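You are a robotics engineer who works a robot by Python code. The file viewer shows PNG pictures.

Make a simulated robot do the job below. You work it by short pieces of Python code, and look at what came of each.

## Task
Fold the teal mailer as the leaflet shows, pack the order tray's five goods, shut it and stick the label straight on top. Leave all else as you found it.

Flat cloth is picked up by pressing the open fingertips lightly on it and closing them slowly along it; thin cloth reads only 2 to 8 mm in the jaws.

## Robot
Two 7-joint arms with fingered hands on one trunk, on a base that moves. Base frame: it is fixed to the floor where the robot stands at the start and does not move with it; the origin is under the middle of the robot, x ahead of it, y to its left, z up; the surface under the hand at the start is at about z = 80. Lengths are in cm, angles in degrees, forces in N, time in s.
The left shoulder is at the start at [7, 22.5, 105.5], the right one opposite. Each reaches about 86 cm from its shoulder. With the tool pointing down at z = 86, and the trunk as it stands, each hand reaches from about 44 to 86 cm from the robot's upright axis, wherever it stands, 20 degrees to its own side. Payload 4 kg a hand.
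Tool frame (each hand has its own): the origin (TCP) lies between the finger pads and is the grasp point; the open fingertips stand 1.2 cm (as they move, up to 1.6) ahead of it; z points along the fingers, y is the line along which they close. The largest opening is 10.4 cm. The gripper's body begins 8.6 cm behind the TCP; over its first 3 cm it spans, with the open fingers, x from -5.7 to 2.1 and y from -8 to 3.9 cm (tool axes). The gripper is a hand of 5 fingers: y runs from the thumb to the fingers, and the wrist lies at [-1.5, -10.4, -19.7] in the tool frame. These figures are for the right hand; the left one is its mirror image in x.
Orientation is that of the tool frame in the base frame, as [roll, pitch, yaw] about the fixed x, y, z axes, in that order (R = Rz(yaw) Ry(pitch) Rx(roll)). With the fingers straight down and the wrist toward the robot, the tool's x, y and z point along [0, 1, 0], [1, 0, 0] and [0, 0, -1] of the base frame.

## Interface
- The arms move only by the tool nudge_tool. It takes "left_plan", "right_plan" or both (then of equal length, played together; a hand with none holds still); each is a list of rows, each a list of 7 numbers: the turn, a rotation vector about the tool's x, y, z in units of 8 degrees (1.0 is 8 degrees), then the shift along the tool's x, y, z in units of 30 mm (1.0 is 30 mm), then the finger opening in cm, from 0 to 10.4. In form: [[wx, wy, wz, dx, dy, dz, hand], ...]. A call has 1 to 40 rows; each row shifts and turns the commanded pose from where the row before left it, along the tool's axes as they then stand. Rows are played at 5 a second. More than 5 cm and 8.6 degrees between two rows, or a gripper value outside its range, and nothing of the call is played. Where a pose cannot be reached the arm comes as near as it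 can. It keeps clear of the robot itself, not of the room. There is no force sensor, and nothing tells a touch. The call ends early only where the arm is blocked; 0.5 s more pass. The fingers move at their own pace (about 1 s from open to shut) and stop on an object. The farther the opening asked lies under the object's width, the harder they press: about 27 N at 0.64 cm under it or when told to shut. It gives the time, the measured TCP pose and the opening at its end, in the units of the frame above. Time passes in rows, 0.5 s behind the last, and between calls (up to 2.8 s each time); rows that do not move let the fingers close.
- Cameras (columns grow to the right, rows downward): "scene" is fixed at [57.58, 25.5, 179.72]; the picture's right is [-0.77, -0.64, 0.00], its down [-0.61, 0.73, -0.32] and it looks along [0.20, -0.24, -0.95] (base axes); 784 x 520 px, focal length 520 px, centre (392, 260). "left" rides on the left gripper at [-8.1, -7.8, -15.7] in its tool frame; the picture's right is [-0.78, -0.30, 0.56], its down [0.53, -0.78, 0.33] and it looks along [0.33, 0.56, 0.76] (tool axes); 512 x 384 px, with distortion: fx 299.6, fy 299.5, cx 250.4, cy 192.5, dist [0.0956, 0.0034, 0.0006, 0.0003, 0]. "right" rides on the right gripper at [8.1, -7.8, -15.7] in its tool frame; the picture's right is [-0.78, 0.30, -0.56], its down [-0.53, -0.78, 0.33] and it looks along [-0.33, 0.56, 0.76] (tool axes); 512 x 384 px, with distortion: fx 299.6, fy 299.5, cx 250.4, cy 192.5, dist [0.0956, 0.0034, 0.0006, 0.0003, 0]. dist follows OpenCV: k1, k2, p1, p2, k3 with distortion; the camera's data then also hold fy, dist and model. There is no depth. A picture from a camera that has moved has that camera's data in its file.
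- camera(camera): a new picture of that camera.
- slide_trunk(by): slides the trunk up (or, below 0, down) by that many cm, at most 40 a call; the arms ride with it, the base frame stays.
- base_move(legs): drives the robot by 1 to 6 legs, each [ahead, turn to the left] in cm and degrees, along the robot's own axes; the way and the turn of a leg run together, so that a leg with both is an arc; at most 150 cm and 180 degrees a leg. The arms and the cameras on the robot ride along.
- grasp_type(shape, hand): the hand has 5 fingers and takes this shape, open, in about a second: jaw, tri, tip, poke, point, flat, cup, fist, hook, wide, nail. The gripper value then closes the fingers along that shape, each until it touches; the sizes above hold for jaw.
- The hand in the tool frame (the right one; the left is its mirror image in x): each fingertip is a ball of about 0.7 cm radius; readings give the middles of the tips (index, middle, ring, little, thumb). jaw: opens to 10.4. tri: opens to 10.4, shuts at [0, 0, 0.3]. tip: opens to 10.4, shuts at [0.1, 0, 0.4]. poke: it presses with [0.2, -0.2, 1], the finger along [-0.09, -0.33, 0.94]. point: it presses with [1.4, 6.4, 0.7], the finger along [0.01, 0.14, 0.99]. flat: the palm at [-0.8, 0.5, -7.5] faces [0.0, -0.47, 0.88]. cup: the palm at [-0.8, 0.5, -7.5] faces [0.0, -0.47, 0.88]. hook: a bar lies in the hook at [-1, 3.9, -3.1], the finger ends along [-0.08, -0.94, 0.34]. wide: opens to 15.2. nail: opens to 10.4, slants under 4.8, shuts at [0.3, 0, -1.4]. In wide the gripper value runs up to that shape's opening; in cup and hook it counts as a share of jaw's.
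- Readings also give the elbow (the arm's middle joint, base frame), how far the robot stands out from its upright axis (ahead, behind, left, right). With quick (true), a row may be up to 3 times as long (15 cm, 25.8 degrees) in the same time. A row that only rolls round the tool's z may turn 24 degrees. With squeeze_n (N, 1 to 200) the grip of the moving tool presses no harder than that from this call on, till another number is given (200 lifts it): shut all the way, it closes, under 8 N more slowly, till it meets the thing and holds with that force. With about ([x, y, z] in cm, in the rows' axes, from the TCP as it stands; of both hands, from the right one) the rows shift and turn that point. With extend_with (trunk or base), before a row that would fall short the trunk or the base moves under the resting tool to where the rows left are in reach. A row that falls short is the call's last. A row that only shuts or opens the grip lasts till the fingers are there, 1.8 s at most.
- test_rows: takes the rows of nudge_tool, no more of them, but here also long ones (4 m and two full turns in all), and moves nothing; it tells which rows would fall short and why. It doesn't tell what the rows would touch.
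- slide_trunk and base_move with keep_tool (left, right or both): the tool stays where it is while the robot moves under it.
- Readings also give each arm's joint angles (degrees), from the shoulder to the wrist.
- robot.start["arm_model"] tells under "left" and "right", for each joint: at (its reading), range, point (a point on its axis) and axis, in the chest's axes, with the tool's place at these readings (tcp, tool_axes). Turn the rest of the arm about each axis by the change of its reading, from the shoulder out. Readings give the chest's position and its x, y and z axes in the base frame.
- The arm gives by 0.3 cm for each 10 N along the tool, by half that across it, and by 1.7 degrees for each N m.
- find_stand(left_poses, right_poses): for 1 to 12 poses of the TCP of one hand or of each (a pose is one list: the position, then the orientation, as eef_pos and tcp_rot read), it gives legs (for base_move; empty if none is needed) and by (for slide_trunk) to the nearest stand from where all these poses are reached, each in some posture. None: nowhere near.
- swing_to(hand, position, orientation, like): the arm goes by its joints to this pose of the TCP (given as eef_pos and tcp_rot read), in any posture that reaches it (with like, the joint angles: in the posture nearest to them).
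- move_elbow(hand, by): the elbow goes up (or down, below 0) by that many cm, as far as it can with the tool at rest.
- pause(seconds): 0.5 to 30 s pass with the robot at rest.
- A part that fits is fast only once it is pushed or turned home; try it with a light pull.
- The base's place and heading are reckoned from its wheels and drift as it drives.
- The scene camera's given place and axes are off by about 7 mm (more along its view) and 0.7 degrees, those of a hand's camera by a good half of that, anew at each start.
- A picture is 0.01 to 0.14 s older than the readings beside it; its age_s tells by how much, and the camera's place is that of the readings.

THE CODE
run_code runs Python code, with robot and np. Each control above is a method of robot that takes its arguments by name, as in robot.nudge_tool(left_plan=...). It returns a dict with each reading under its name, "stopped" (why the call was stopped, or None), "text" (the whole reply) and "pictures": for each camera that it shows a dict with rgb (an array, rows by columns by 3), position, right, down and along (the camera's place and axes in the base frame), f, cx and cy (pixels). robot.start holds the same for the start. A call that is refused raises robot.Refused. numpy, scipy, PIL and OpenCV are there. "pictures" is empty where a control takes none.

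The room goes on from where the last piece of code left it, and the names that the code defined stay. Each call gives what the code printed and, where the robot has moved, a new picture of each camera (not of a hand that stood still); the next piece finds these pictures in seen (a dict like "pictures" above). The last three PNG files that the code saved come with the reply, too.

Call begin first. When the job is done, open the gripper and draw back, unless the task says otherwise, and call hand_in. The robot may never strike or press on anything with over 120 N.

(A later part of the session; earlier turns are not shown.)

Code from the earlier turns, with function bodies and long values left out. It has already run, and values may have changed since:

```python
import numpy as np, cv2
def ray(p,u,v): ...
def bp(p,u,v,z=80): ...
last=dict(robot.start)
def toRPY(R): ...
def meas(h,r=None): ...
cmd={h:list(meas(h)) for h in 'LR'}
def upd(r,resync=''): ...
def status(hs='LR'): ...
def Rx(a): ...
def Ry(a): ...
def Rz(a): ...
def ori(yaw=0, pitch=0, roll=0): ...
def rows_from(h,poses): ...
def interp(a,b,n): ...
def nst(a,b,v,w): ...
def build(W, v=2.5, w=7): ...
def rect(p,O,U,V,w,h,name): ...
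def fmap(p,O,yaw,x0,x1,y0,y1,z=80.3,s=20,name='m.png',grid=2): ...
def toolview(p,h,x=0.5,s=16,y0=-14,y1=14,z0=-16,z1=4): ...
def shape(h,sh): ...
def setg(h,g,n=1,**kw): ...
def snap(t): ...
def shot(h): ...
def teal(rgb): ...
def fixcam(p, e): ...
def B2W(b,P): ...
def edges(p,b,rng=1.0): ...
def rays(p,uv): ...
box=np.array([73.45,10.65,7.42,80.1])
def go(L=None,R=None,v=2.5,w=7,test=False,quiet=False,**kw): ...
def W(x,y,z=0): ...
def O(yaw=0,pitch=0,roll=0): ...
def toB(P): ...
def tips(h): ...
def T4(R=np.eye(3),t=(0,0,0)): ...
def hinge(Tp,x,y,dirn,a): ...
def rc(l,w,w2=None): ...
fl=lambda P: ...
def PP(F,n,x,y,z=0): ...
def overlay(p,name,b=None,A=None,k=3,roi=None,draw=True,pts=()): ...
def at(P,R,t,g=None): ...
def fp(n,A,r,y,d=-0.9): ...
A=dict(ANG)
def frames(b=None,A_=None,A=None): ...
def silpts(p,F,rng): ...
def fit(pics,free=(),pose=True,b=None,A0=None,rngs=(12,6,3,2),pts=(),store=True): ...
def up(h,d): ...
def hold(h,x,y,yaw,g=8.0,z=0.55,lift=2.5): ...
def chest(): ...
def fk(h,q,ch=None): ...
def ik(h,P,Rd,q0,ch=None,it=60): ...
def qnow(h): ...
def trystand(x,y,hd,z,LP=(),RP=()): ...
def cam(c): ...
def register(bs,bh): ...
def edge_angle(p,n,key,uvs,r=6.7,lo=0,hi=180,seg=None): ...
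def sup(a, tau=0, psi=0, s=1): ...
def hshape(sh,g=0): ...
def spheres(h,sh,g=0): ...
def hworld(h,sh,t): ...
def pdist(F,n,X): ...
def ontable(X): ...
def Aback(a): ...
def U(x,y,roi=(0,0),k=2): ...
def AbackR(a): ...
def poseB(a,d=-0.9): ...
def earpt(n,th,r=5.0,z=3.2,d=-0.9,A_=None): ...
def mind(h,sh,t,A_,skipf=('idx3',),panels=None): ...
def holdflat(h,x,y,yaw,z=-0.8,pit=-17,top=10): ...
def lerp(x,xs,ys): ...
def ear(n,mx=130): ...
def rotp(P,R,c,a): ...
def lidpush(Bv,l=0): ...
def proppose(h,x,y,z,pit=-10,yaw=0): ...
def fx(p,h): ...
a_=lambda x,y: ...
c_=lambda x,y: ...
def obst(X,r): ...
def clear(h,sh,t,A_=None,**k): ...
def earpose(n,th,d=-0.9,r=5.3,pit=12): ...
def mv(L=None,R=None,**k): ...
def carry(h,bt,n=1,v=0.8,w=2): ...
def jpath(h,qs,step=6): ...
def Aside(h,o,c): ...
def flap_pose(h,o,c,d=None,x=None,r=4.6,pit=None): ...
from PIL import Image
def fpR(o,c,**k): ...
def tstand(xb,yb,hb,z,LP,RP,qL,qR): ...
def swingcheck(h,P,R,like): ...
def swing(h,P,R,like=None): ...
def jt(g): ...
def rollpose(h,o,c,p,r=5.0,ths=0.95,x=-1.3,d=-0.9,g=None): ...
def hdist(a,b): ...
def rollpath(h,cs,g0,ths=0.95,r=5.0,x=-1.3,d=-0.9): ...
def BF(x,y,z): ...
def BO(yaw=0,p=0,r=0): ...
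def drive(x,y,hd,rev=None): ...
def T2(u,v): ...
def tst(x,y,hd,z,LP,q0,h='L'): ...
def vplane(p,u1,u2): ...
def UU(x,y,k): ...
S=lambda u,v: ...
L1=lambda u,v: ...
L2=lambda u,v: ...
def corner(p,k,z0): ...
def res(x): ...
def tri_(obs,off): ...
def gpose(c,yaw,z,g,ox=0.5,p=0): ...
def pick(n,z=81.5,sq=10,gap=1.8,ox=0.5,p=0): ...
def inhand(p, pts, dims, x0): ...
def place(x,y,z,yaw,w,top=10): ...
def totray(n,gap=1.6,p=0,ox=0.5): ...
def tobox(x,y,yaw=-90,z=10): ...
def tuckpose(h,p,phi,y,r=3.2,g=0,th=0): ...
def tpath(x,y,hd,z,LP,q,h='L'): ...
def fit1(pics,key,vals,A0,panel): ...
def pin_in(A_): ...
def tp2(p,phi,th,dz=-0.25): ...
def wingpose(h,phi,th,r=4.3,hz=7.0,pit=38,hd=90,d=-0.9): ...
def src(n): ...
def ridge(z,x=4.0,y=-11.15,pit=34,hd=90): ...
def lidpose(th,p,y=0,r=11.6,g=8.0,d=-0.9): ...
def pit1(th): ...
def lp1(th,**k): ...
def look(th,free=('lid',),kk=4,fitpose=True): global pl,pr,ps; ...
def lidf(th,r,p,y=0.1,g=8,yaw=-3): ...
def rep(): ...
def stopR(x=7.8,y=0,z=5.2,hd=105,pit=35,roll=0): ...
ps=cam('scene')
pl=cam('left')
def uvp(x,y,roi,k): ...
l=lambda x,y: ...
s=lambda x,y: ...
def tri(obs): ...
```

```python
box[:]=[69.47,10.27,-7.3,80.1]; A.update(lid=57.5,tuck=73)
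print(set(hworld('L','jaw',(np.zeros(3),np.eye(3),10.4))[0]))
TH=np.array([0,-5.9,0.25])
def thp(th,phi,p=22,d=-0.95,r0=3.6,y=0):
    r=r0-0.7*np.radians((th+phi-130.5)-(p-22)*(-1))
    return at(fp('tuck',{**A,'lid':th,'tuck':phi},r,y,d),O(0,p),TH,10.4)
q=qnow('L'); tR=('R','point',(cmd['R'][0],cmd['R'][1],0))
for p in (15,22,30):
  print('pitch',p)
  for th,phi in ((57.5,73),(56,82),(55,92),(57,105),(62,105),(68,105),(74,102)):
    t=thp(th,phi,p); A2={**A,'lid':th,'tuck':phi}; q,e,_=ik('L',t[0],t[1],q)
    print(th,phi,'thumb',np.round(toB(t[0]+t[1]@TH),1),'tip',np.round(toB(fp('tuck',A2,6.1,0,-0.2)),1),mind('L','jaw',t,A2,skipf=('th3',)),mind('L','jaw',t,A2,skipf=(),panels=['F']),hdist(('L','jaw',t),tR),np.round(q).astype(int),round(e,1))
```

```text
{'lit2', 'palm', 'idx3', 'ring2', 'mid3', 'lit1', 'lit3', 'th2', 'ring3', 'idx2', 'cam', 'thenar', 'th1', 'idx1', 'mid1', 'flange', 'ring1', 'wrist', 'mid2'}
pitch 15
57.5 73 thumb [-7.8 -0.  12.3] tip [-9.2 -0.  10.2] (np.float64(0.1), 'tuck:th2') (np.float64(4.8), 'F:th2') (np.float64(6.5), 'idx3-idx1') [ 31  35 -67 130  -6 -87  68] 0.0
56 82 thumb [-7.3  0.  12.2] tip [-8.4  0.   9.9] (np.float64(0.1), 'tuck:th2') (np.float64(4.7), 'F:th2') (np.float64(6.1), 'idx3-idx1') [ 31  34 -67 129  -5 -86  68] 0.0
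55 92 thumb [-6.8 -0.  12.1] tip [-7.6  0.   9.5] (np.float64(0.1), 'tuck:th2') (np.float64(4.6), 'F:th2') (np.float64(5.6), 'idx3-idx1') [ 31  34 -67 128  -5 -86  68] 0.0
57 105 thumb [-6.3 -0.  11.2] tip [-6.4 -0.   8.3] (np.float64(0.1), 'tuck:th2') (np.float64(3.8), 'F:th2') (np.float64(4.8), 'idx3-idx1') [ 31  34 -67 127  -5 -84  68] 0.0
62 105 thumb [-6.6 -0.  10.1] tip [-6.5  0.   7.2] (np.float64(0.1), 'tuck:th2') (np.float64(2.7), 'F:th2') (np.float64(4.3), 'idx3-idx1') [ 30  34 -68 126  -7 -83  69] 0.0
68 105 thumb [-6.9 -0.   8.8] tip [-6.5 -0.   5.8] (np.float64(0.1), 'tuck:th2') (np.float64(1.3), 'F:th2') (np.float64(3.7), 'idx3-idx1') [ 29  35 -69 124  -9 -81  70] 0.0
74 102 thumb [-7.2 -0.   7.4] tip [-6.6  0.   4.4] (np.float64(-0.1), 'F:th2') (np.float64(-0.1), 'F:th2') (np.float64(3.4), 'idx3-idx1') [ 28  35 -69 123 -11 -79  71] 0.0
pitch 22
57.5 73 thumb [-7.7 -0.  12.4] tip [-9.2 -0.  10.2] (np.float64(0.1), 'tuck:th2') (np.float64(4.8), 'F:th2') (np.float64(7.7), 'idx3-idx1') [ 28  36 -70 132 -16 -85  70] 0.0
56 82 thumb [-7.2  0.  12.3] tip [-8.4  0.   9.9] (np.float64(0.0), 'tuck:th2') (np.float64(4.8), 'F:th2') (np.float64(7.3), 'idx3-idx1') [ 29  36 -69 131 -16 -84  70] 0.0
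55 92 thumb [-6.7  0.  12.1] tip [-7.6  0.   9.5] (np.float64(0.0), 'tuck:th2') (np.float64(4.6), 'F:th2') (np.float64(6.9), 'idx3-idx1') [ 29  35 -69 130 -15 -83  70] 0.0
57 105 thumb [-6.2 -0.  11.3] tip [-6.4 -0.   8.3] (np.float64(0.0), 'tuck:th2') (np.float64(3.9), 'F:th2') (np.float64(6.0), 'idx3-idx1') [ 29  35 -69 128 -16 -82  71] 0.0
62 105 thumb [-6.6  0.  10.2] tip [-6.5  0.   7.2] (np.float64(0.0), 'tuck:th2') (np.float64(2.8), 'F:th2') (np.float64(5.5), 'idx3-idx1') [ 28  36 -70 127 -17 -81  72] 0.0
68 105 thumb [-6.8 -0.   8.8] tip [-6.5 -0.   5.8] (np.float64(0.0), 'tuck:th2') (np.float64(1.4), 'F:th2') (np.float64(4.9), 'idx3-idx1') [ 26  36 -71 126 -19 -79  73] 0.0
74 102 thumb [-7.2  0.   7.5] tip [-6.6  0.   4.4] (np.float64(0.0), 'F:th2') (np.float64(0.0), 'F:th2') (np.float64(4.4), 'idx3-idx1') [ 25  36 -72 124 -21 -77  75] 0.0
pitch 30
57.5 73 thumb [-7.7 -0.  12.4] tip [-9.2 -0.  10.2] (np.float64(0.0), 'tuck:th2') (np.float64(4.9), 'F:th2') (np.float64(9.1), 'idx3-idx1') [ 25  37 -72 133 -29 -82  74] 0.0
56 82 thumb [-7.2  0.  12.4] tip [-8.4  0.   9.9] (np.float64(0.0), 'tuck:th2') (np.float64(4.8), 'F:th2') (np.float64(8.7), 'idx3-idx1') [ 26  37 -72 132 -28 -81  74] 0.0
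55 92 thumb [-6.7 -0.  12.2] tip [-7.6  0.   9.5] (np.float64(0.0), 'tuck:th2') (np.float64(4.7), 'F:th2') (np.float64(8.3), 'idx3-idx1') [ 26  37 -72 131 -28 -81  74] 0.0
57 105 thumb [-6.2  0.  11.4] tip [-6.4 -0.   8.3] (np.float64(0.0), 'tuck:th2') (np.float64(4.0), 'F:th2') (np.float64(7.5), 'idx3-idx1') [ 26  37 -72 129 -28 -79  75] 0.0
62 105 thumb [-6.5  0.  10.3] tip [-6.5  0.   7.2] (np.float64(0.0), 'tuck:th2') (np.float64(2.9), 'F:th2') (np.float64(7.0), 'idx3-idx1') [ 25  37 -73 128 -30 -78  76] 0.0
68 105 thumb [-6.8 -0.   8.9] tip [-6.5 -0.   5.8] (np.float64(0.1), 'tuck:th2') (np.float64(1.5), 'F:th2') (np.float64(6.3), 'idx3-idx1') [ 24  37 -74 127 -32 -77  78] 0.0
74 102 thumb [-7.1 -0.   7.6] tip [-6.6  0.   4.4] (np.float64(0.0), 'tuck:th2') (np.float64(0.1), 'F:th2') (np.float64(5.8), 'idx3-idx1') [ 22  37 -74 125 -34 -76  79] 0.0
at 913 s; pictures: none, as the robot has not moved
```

```python
t1=thp(57.5,73,d=-3.0); 
prev=(cmd['L'][0],cmd['L'][1],8.0); t0=(cmd['L'][0]+[0,0,1.2],cmd['L'][1],8.0)
for t in (t0,t1):
    print([mind('L','jaw',u,A,skipf=()) for u in interp(prev,t,4)]); prev=t
mv(L=[t0,t1,t1,t1,thp(57.5,73,d=-1.3)],v=0.8,w=4)
print(np.round(toB(tips('L')[4]),2),last['left_fingertips'][4])
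mv(L=[thp(57.5,73),thp(57,78),thp(56,83),thp(55.5,88),thp(55,93)],v=0.3)
print(np.round(toB(tips('L')[4]),2),last['left_fingertips'][4],np.round(toB(tips('R')[0]),2))
ps=cam('scene'); pl=cam('left'); pr=cam('right'); A2={**A,'lid':55,'tuck':93}
overlay(ps,'s.png',A=A2,k=5); overlay(pl,'l.png',A=A2,k=2,pts=[tips('L')[4]]); overlay(pr,'r.png',A=A2,k=2);
```

```text
[(np.float64(1.7), 'tuck:th2'), (np.float64(2.0), 'tuck:th2'), (np.float64(2.2), 'tuck:th2'), (np.float64(2.4), 'tuck:th2')]
[(np.float64(2.4), 'tuck:th2'), (np.float64(2.3), 'tuck:th2'), (np.float64(2.2), 'tuck:th2'), (np.float64(2.1), 'tuck:th2')]
L pos [66.55 10.39 95.24] rpy [157.9  -0.2  82.7] open 10.36 err [-0.35 -0.21  0.07] 0.2 q [29, 36, -71, 133, -16, -86, 71] elb [46.0, 44.0, 104.0]
[-8.42 -0.18 12.71] [0.06, -6.02, 0.18]
L pos [68.   10.31 94.81] rpy [157.9  -0.4  82.8] open 10.31 err [-0.19 -0.12  0.18] 0.4 q [31, 36, -71, 130, -15, -85, 71] elb [46.0, 44.0, 104.0]
[-7.1  -0.31 12.33] [-0.17, -6.12, 0.08] [ 7.9  -0.06  5.36]
s.png roi (289, 219, 501, 430) k 5
l.png roi (0, 0, 512, 384) k 2
r.png roi (0, 0, 512, 384) k 2
at 917 s; pictures: scene, right, left, s.png, l.png, r.png
```

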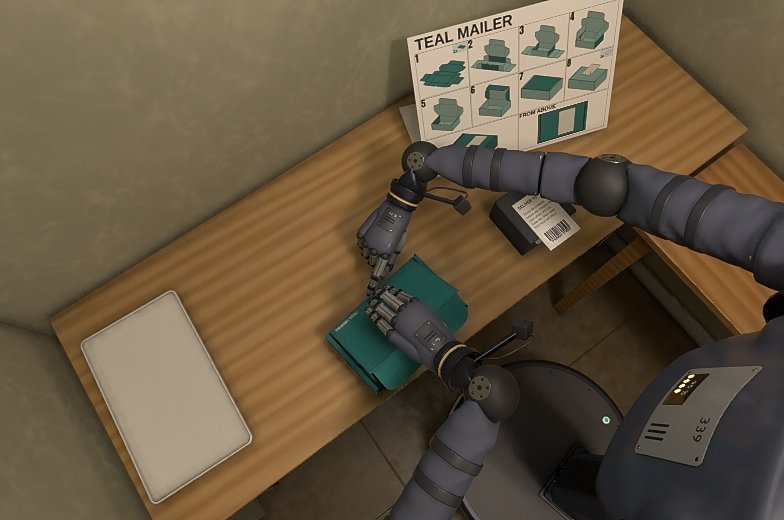

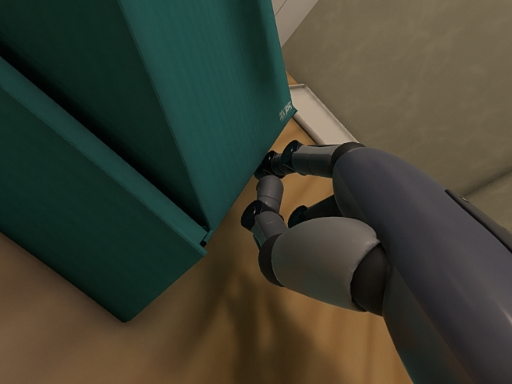

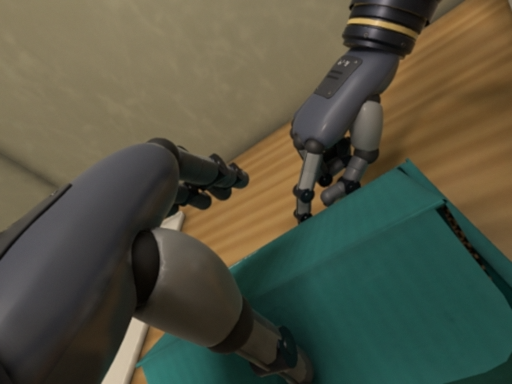

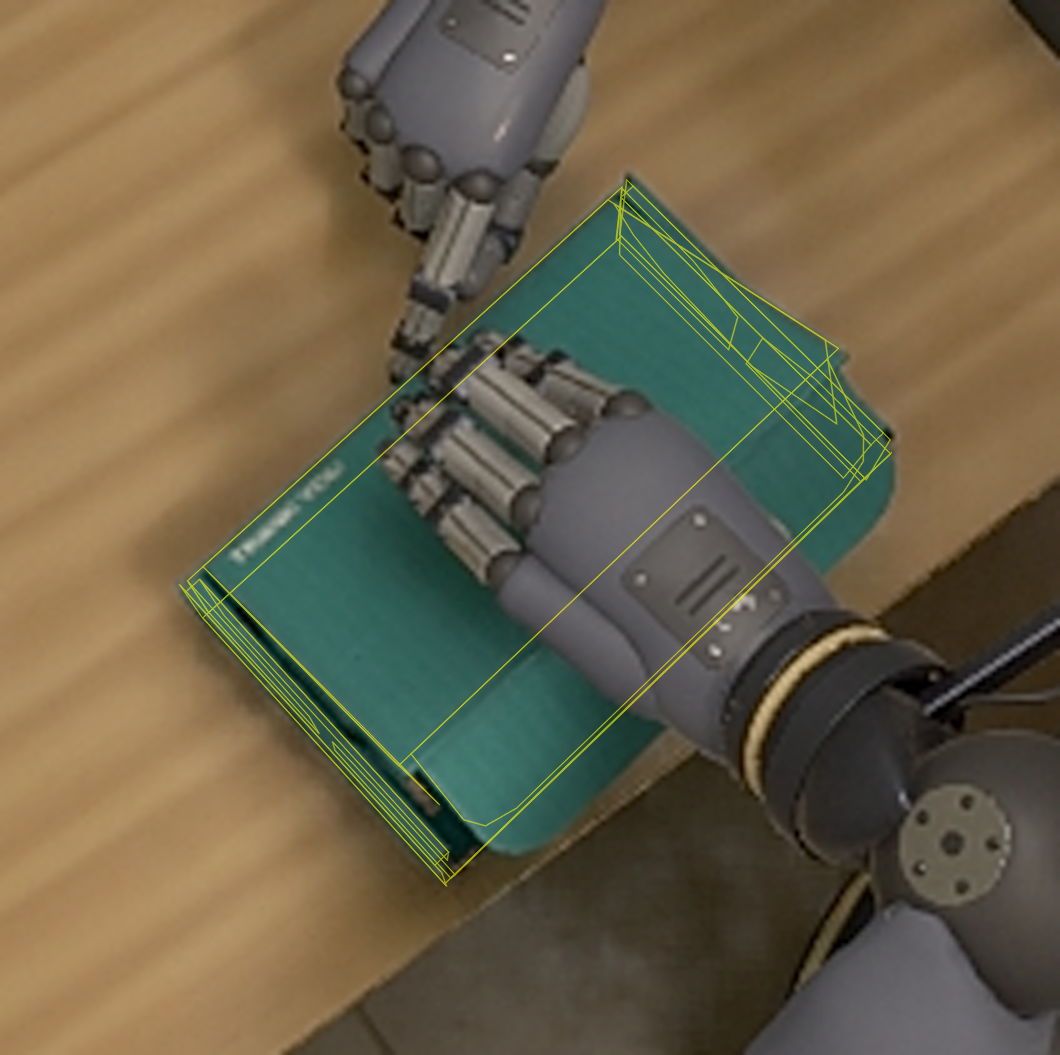

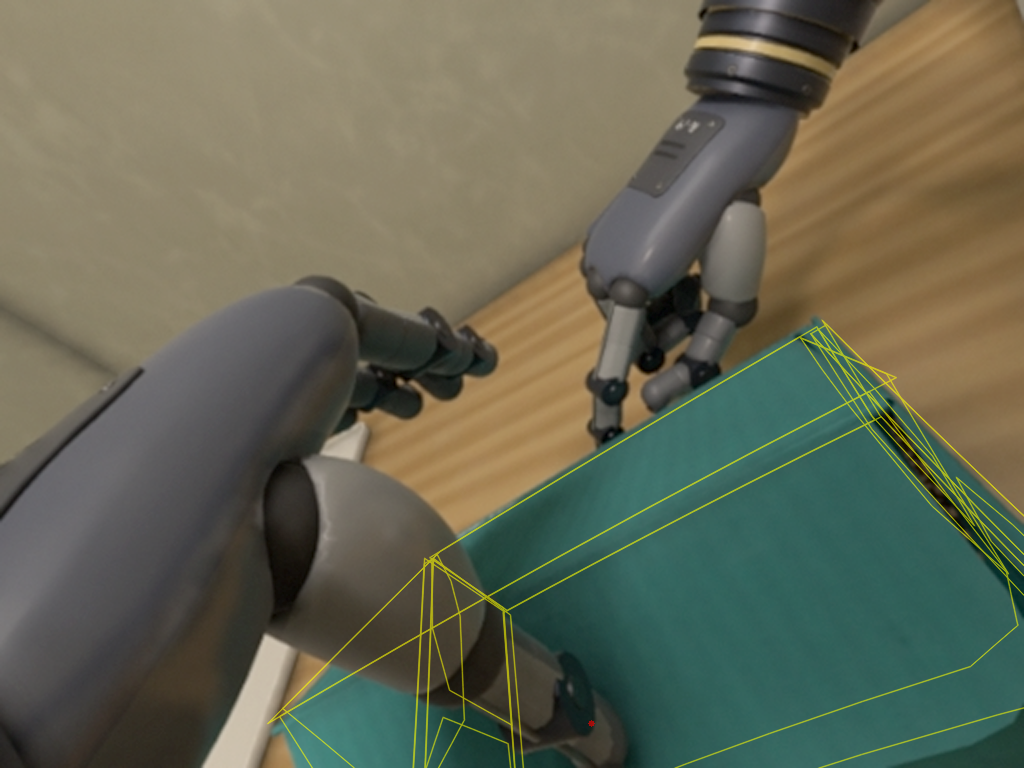

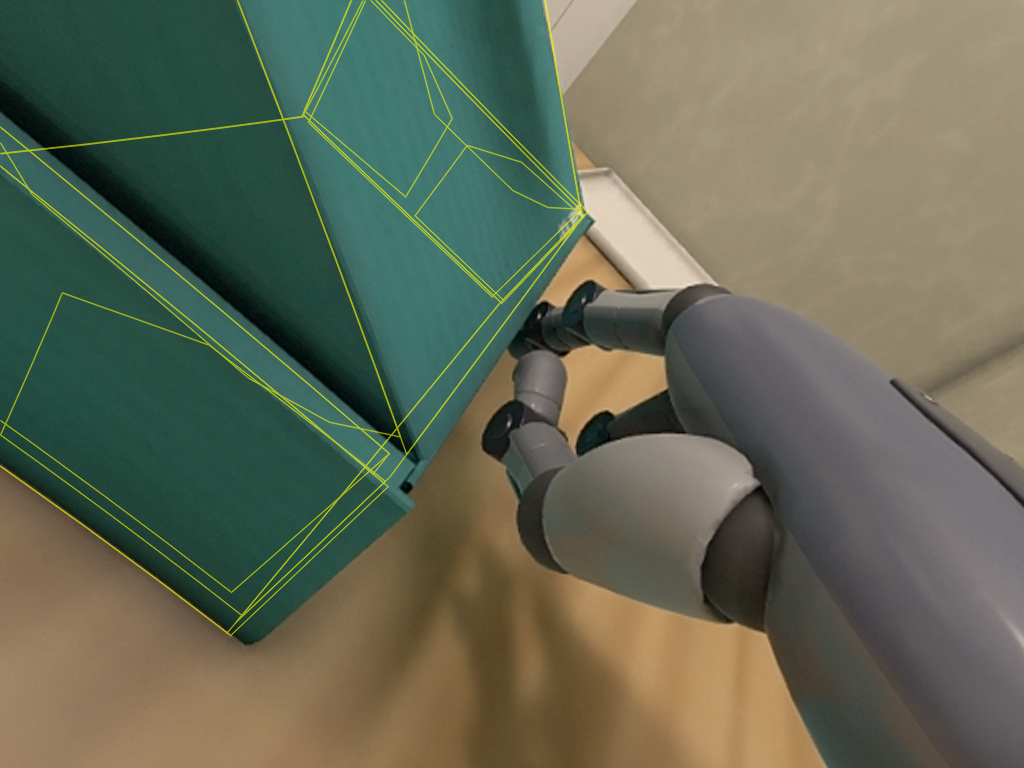

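```python
def thq(th,phi,dx=0.7,dz=0,**k):
    t=thp(th,phi,**k); return (t[0]+Rz(box[2])@[dx,0,dz],t[1],t[2])
def look2(th,phi,dx=0.2):
    global ps,pl,pr
    print('thumb',np.round(toB(tips('L')[4]),2),last['left_fingertips'][4],'stop',np.round(toB(tips('R')[0]),2))
    ps=cam('scene'); pl=cam('left'); A2={**A,'lid':th,'tuck':phi}; b2=box+np.r_[Rz(box[2])[:2,0]*dx,0,0]
    a=overlay(ps,None,b=b2,A=A2,k=6,roi=(315,245,485,410),draw=False); Image.fromarray(a).save('s0.png')
    overlay(ps,'s.png',b=b2,A=A2,k=6,roi=(315,245,485,410)); overlay(pl,'l.png',b=b2,A=A2,k=2,pts=[tips('L')[4]])
mv(L=[thq(55,93,0.3),thq(55,95,0.6),thq(55.5,100,0.7)],v=0.25)
look2(56,97)
```

```text
L pos [68.75 10.24 94.54] rpy [158.3  -0.2  82.7] open 9.62 err [-0.44 -0.07  0.24] 0.4 q [32, 35, -70, 128, -14, -83, 71] elb [46.0, 44.0, 104.0]
thumb [-5.92 -0.05 12.18] [0.06, -5.68, 0.17] stop [ 8.22 -0.01  5.31]
None roi (315, 245, 485, 410) k 6
s.png roi (315, 245, 485, 410) k 6
l.png roi (0, 0, 512, 384) k 2
at 919 s; pictures: scene, left, s0.png, s.png, l.png
```

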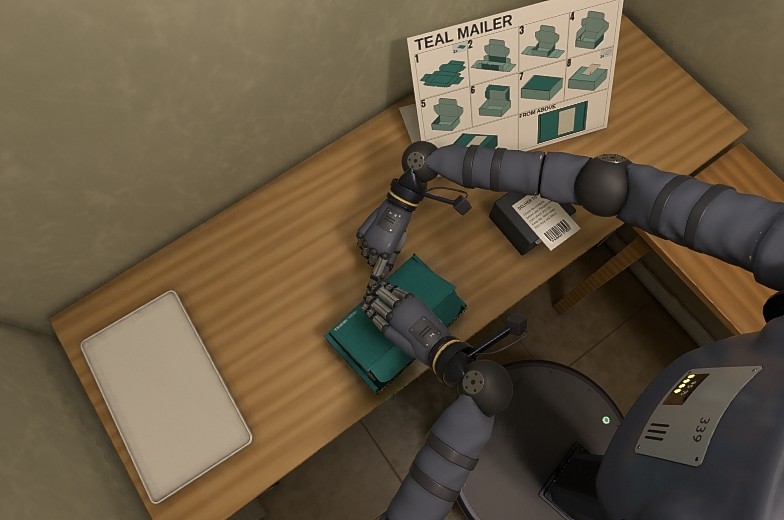

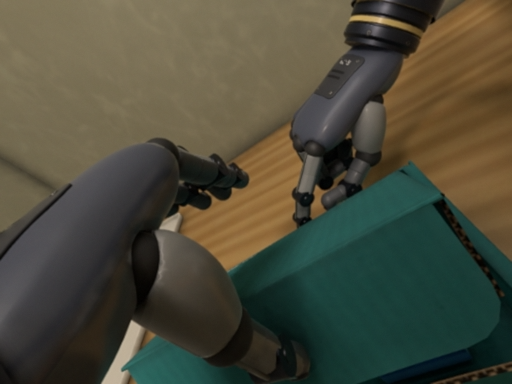

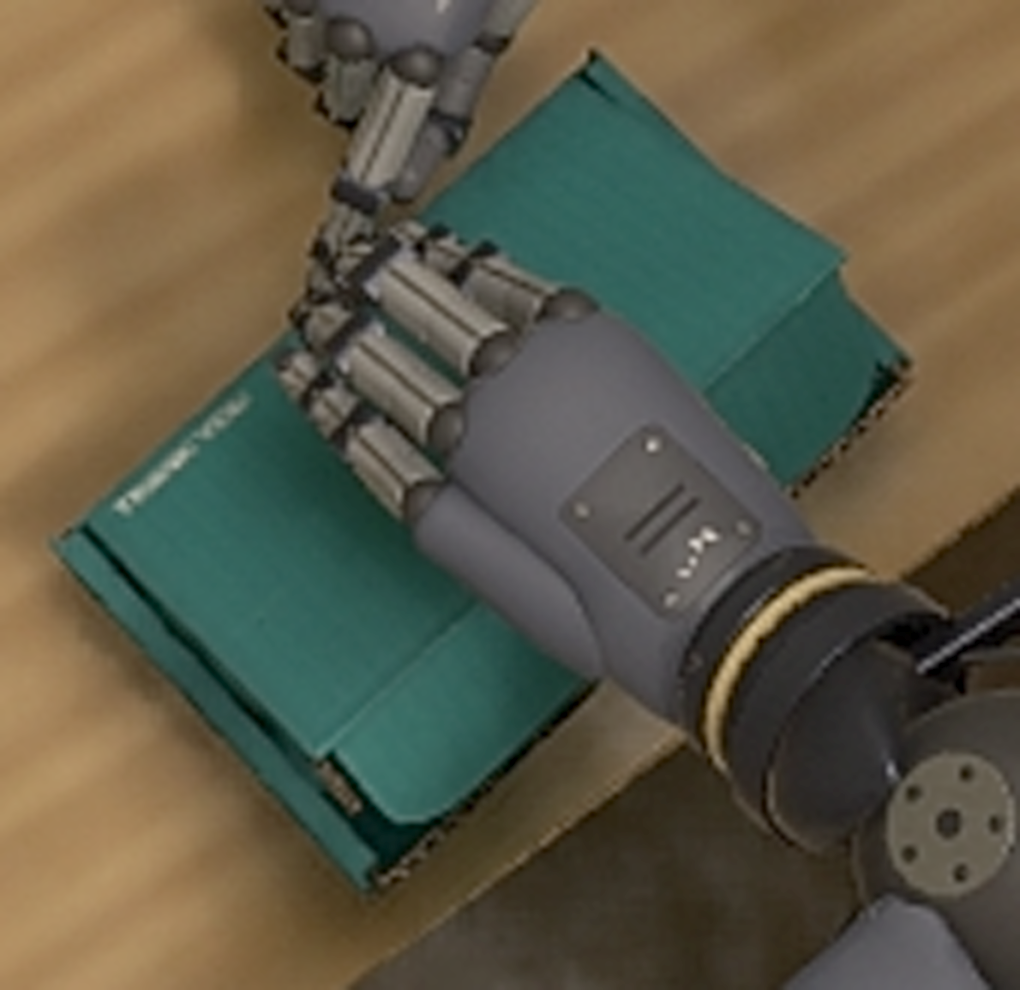

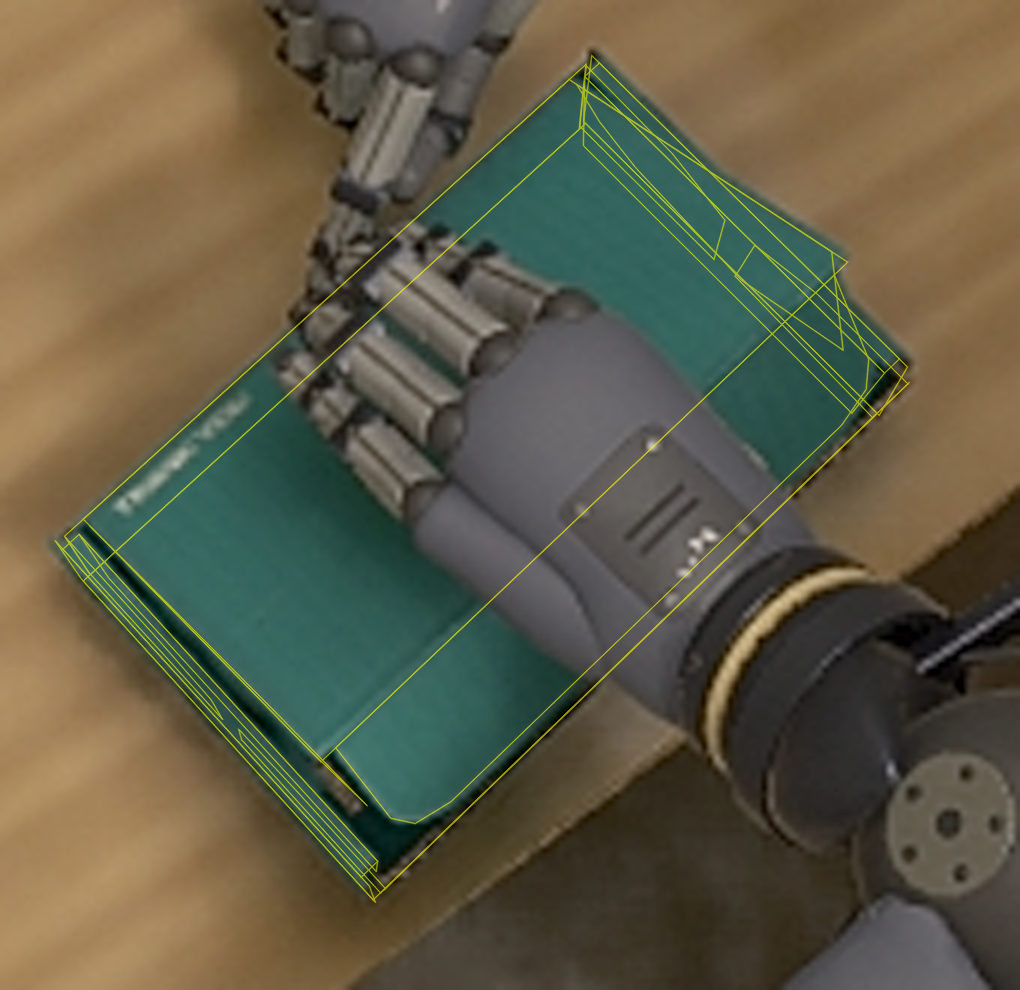

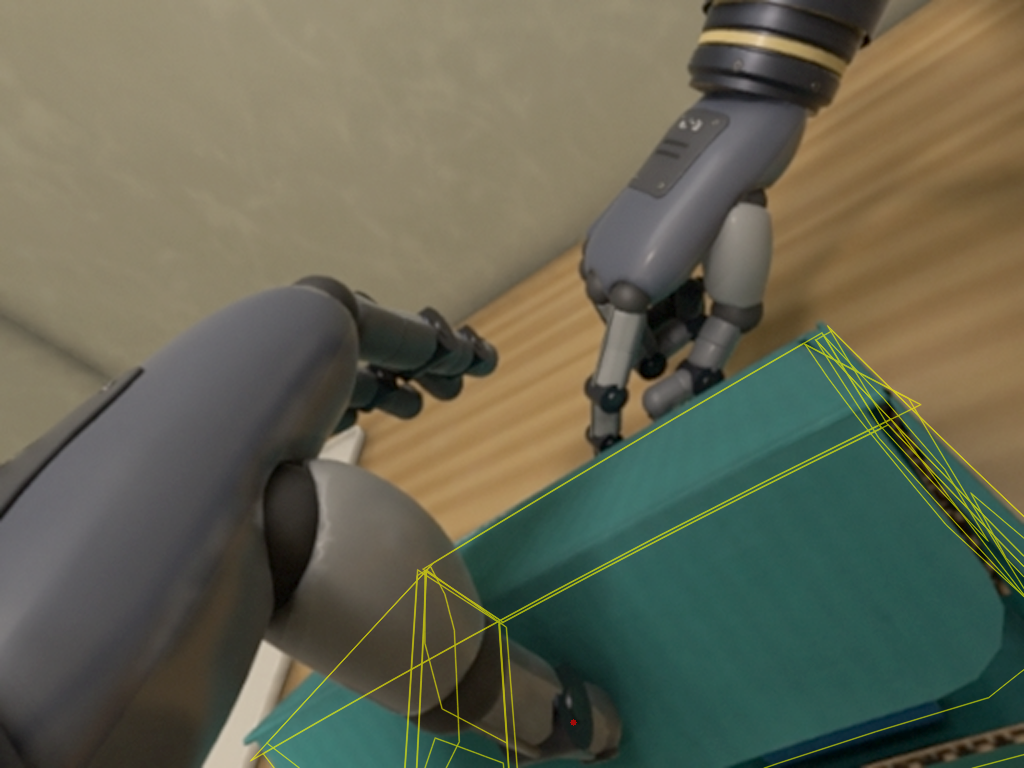

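```python
for i in range(2):
    upd(robot.pause(seconds=1.0)); print(last['left_opening'],'thumb',np.round(toB(tips('L')[4]),2),last['left_fingertips'][4],last['left_fingertips'][1],'stop',np.round(toB(tips('R')[0]),2))
look2(55,98,0.3)
```

```text
9.53 thumb [-6.09 -0.17 12.05] [-0.04, -5.89, 0.15] [1.1, 6.02, 0.36] stop [8.18 0.   5.32]
9.53 thumb [-6.05 -0.11 12.17] [0.05, -5.78, 0.09] [1.1, 6.02, 0.36] stop [ 8.19 -0.03  5.34]
thumb [-6.05 -0.11 12.17] [0.05, -5.78, 0.09] stop [ 8.19 -0.03  5.34]
None roi (315, 245, 485, 410) k 6
s.png roi (315, 245, 485, 410) k 6
l.png roi (0, 0, 512, 384) k 2
at 924 s; pictures: scene, s0.png, s.png, l.png
```

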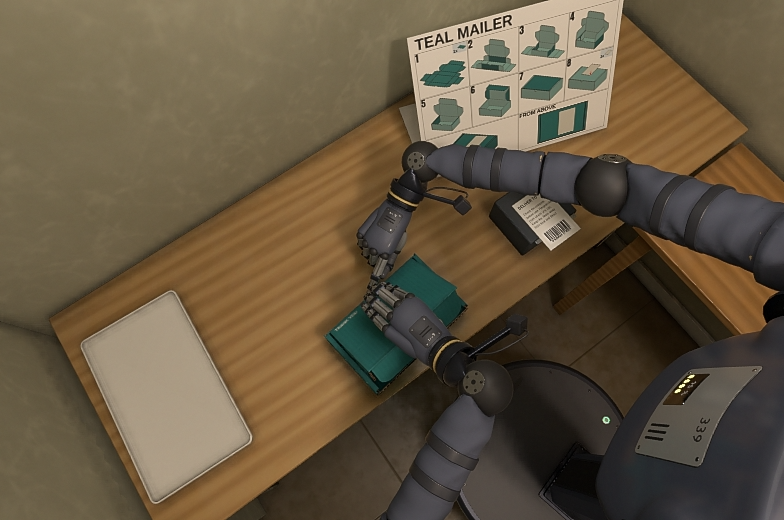

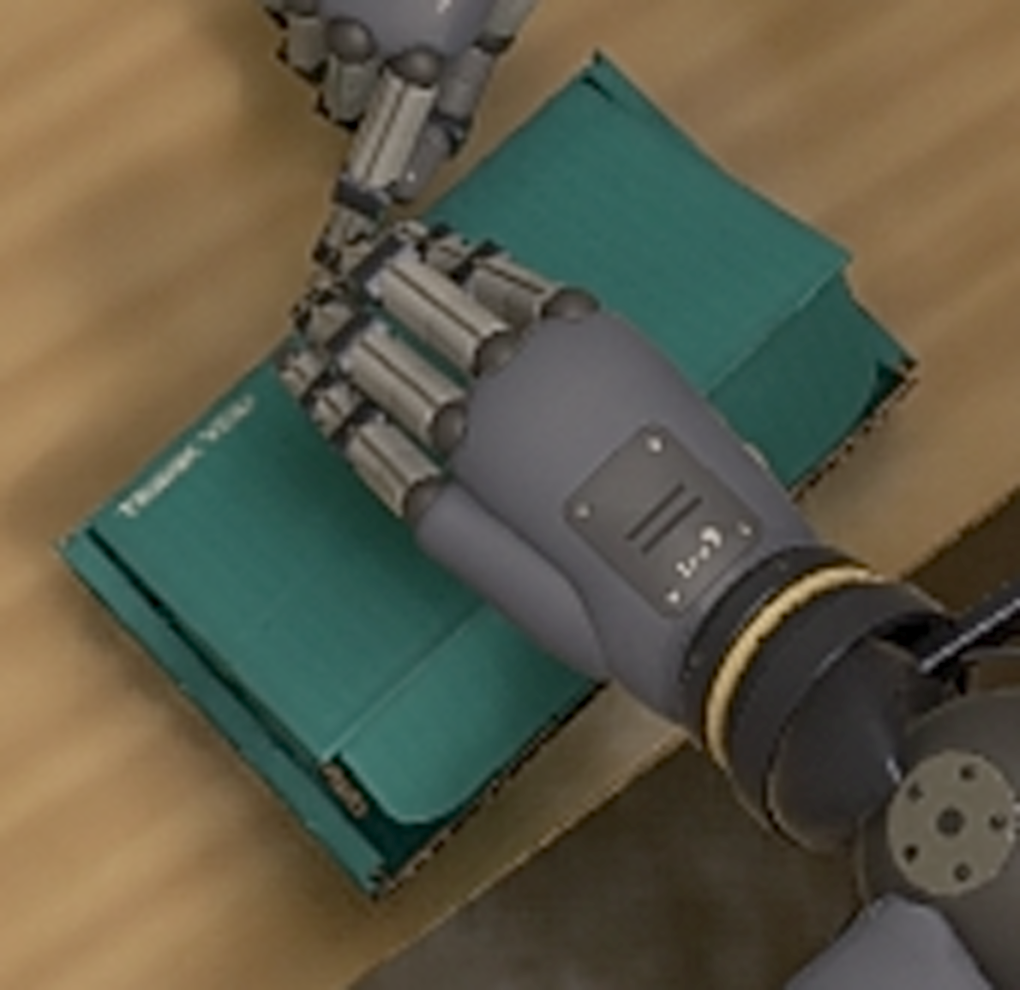

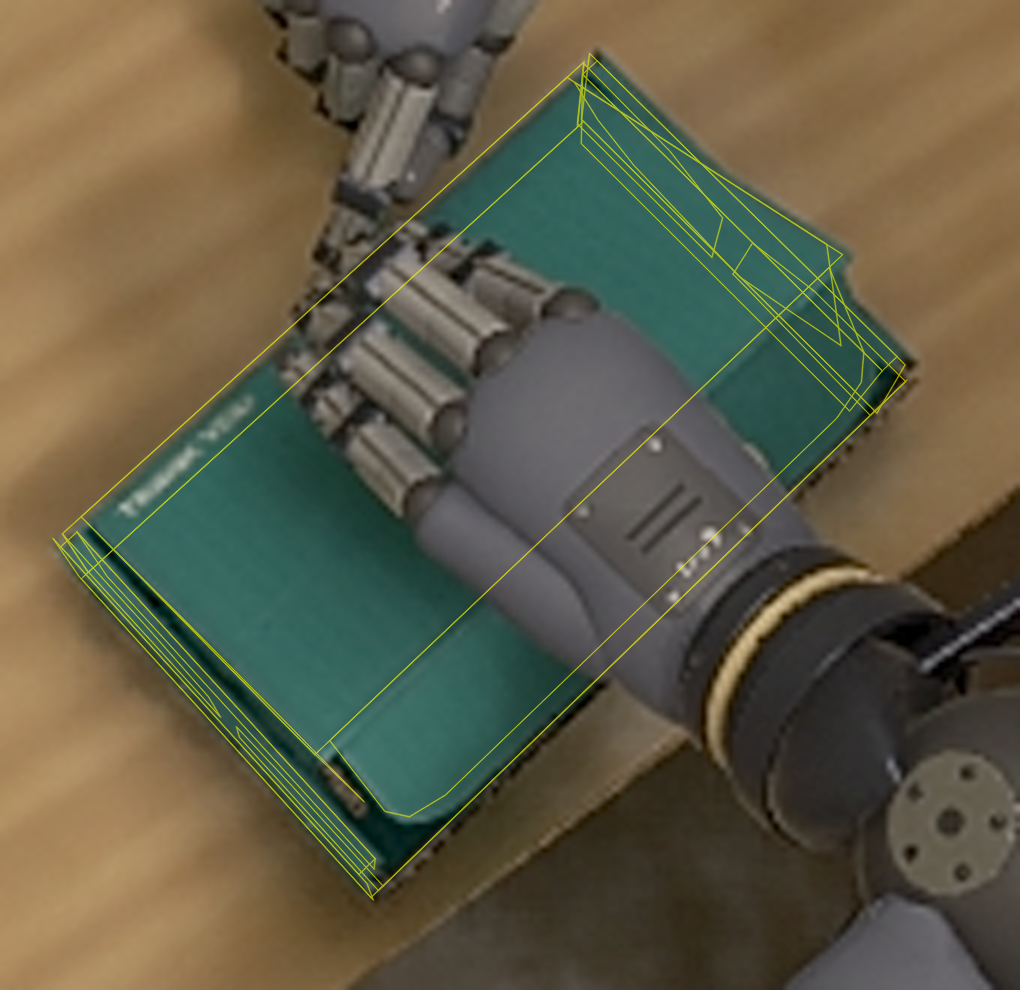

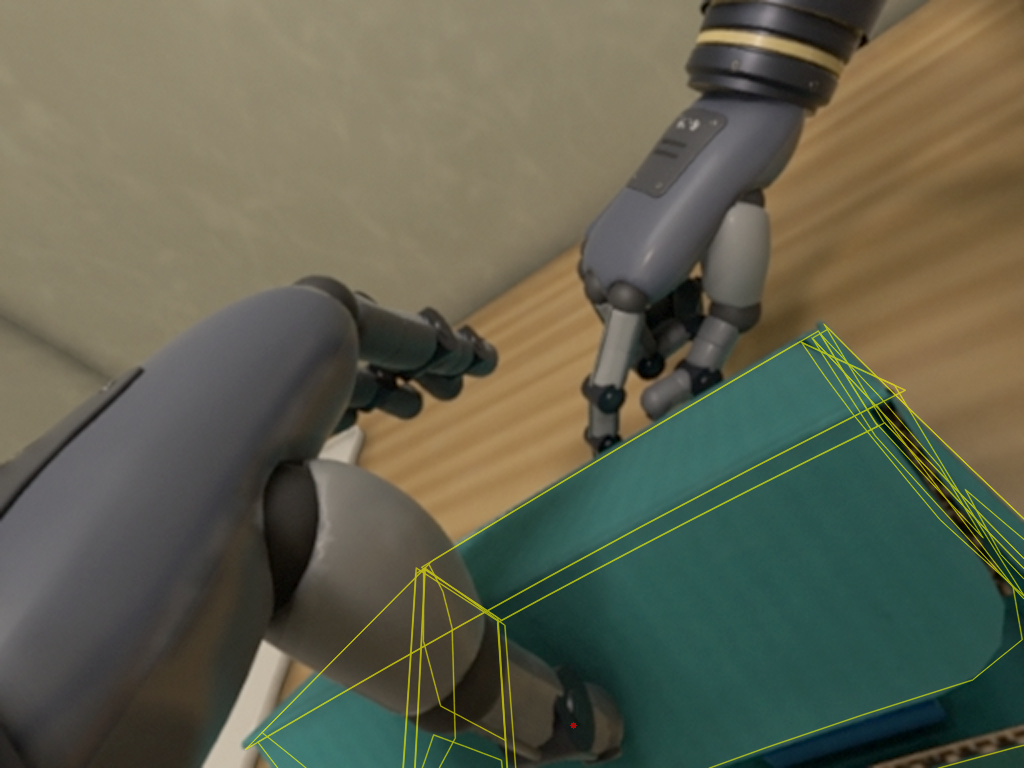

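```python
mv(L=[thq(56,103,0.75),thq(57,106,0.8),thq(59,106,0.8),thq(61,106,0.8)],v=0.25)
look2(60,103,0.3)
```

```text
L pos [68.96 10.22 92.97] rpy [158.3  -0.3  82.7] open 9.66 err [-0.24 -0.08  0.02] 0.4 q [30, 35, -71, 127, -15, -81, 72] elb [46.0, 44.0, 104.0]
thumb [-5.93 -0.17 10.62] [-0.07, -5.88, 0.08] stop [8.09 0.15 5.42]
None roi (315, 245, 485, 410) k 6
s.png roi (315, 245, 485, 410) k 6
l.png roi (0, 0, 512, 384) k 2
at 928 s; pictures: scene, right, left, s0.png, s.png, l.png
```

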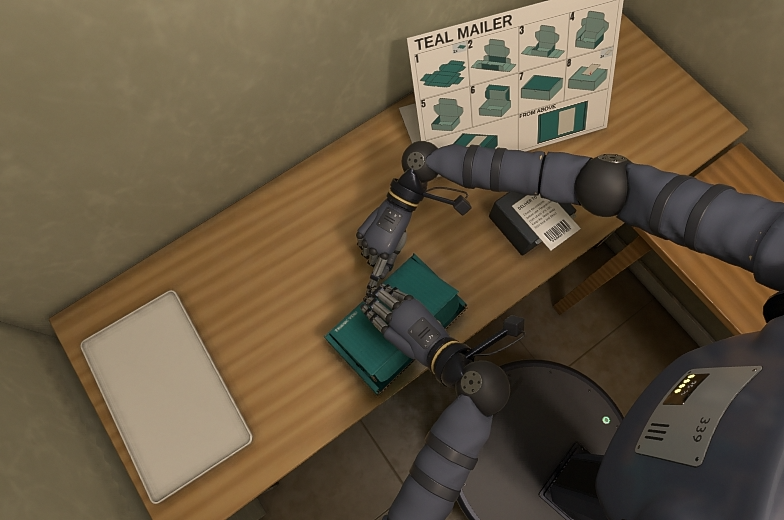

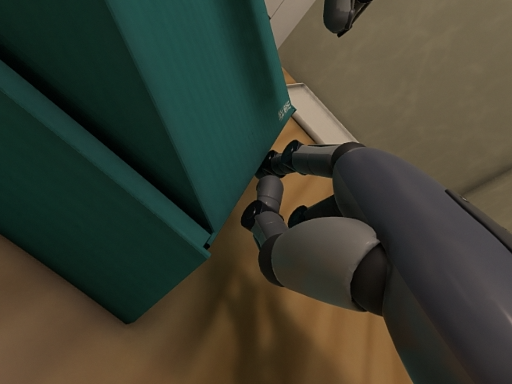

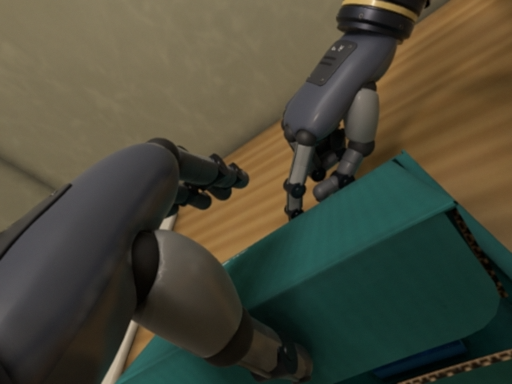

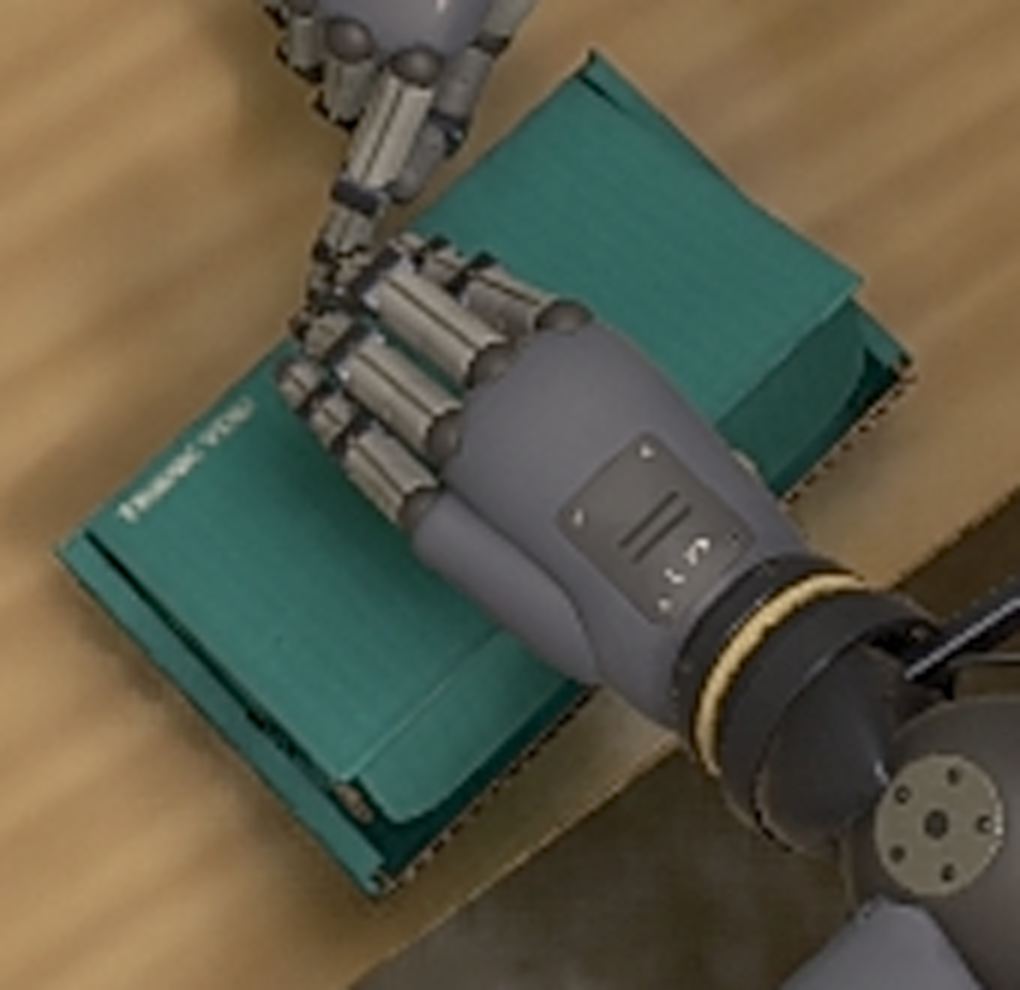

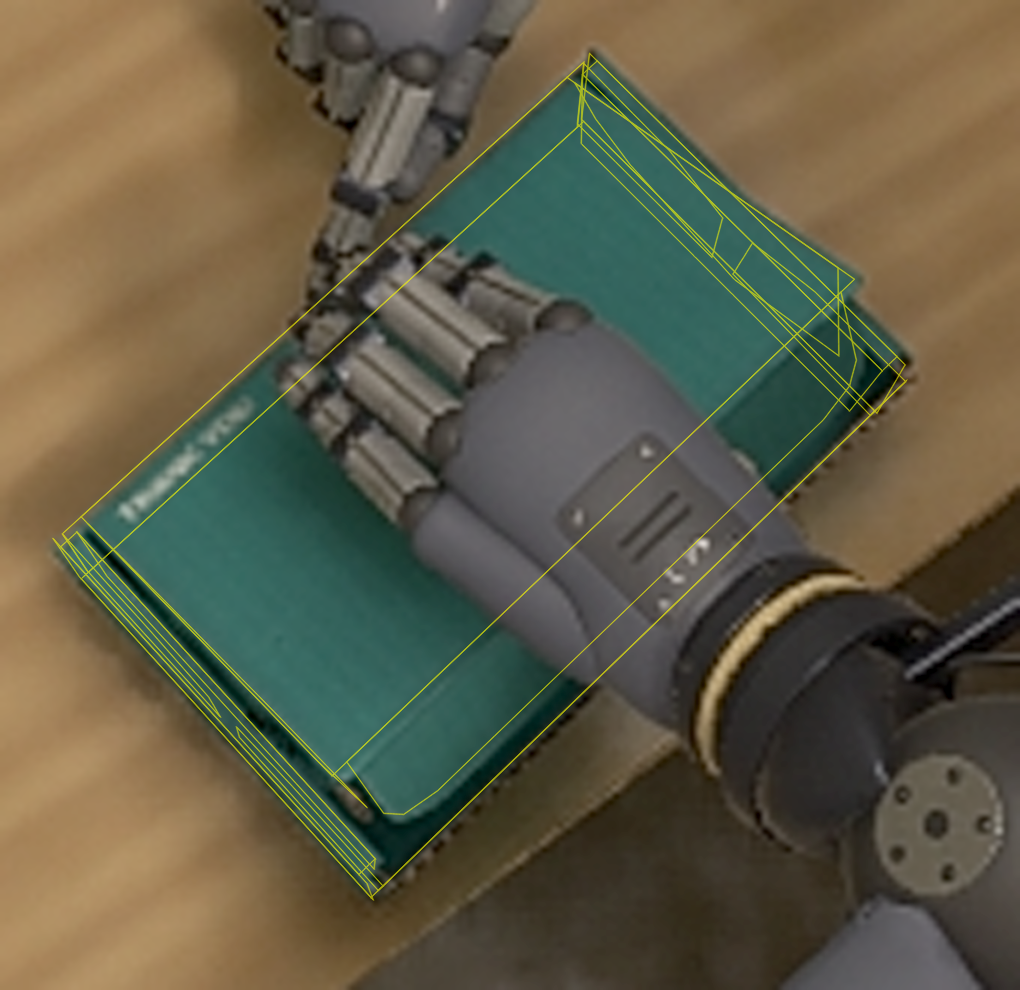

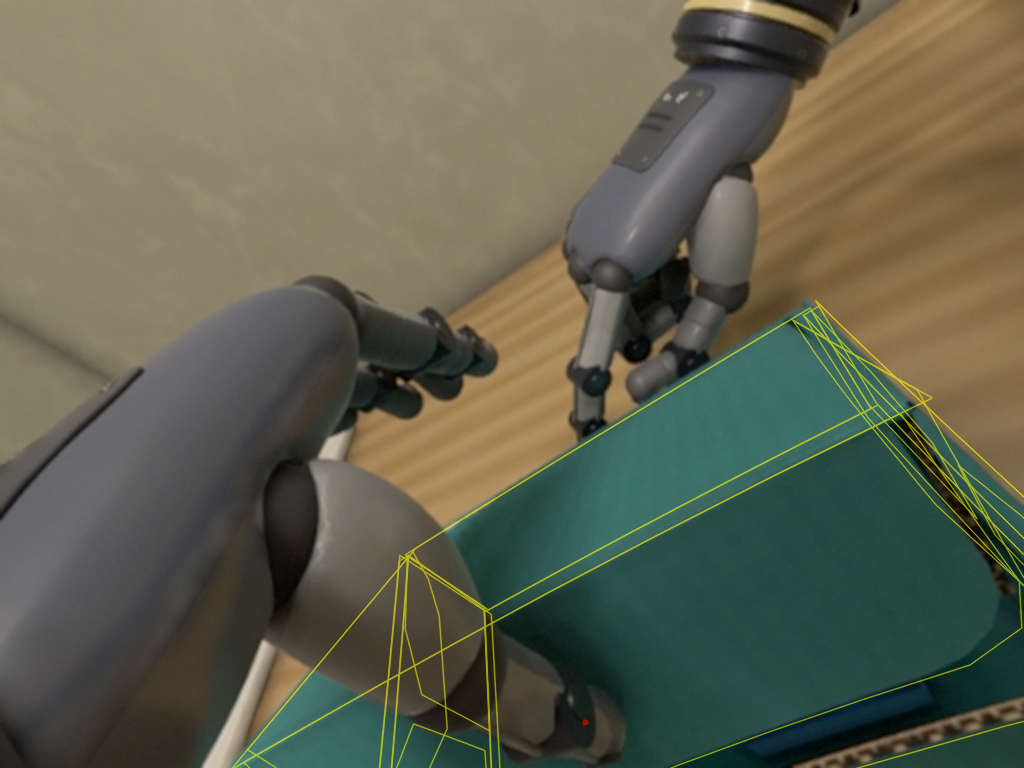

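```python
mv(L=[thq(64,106,0.8),thq(67,105,0.8),thq(70,104,0.8),thq(73,103,0.8)],v=0.3)
look2(72,100,0.3)
```

```text
L pos [68.4  10.16 90.33] rpy [158.1  -0.2  82.7] open 9.47 err [-0.17 -0.23  0.07] 0.2 q [27, 35, -72, 124, -20, -78, 74] elb [45.0, 44.0, 103.0]
thumb [-6.35 -0.38  7.99] [-0.14, -5.75, 0.1] stop [8.1  0.13 5.41]
None roi (315, 245, 485, 410) k 6
s.png roi (315, 245, 485, 410) k 6
l.png roi (0, 0, 512, 384) k 2
at 934 s; pictures: scene, left, s0.png, s.png, l.png
```

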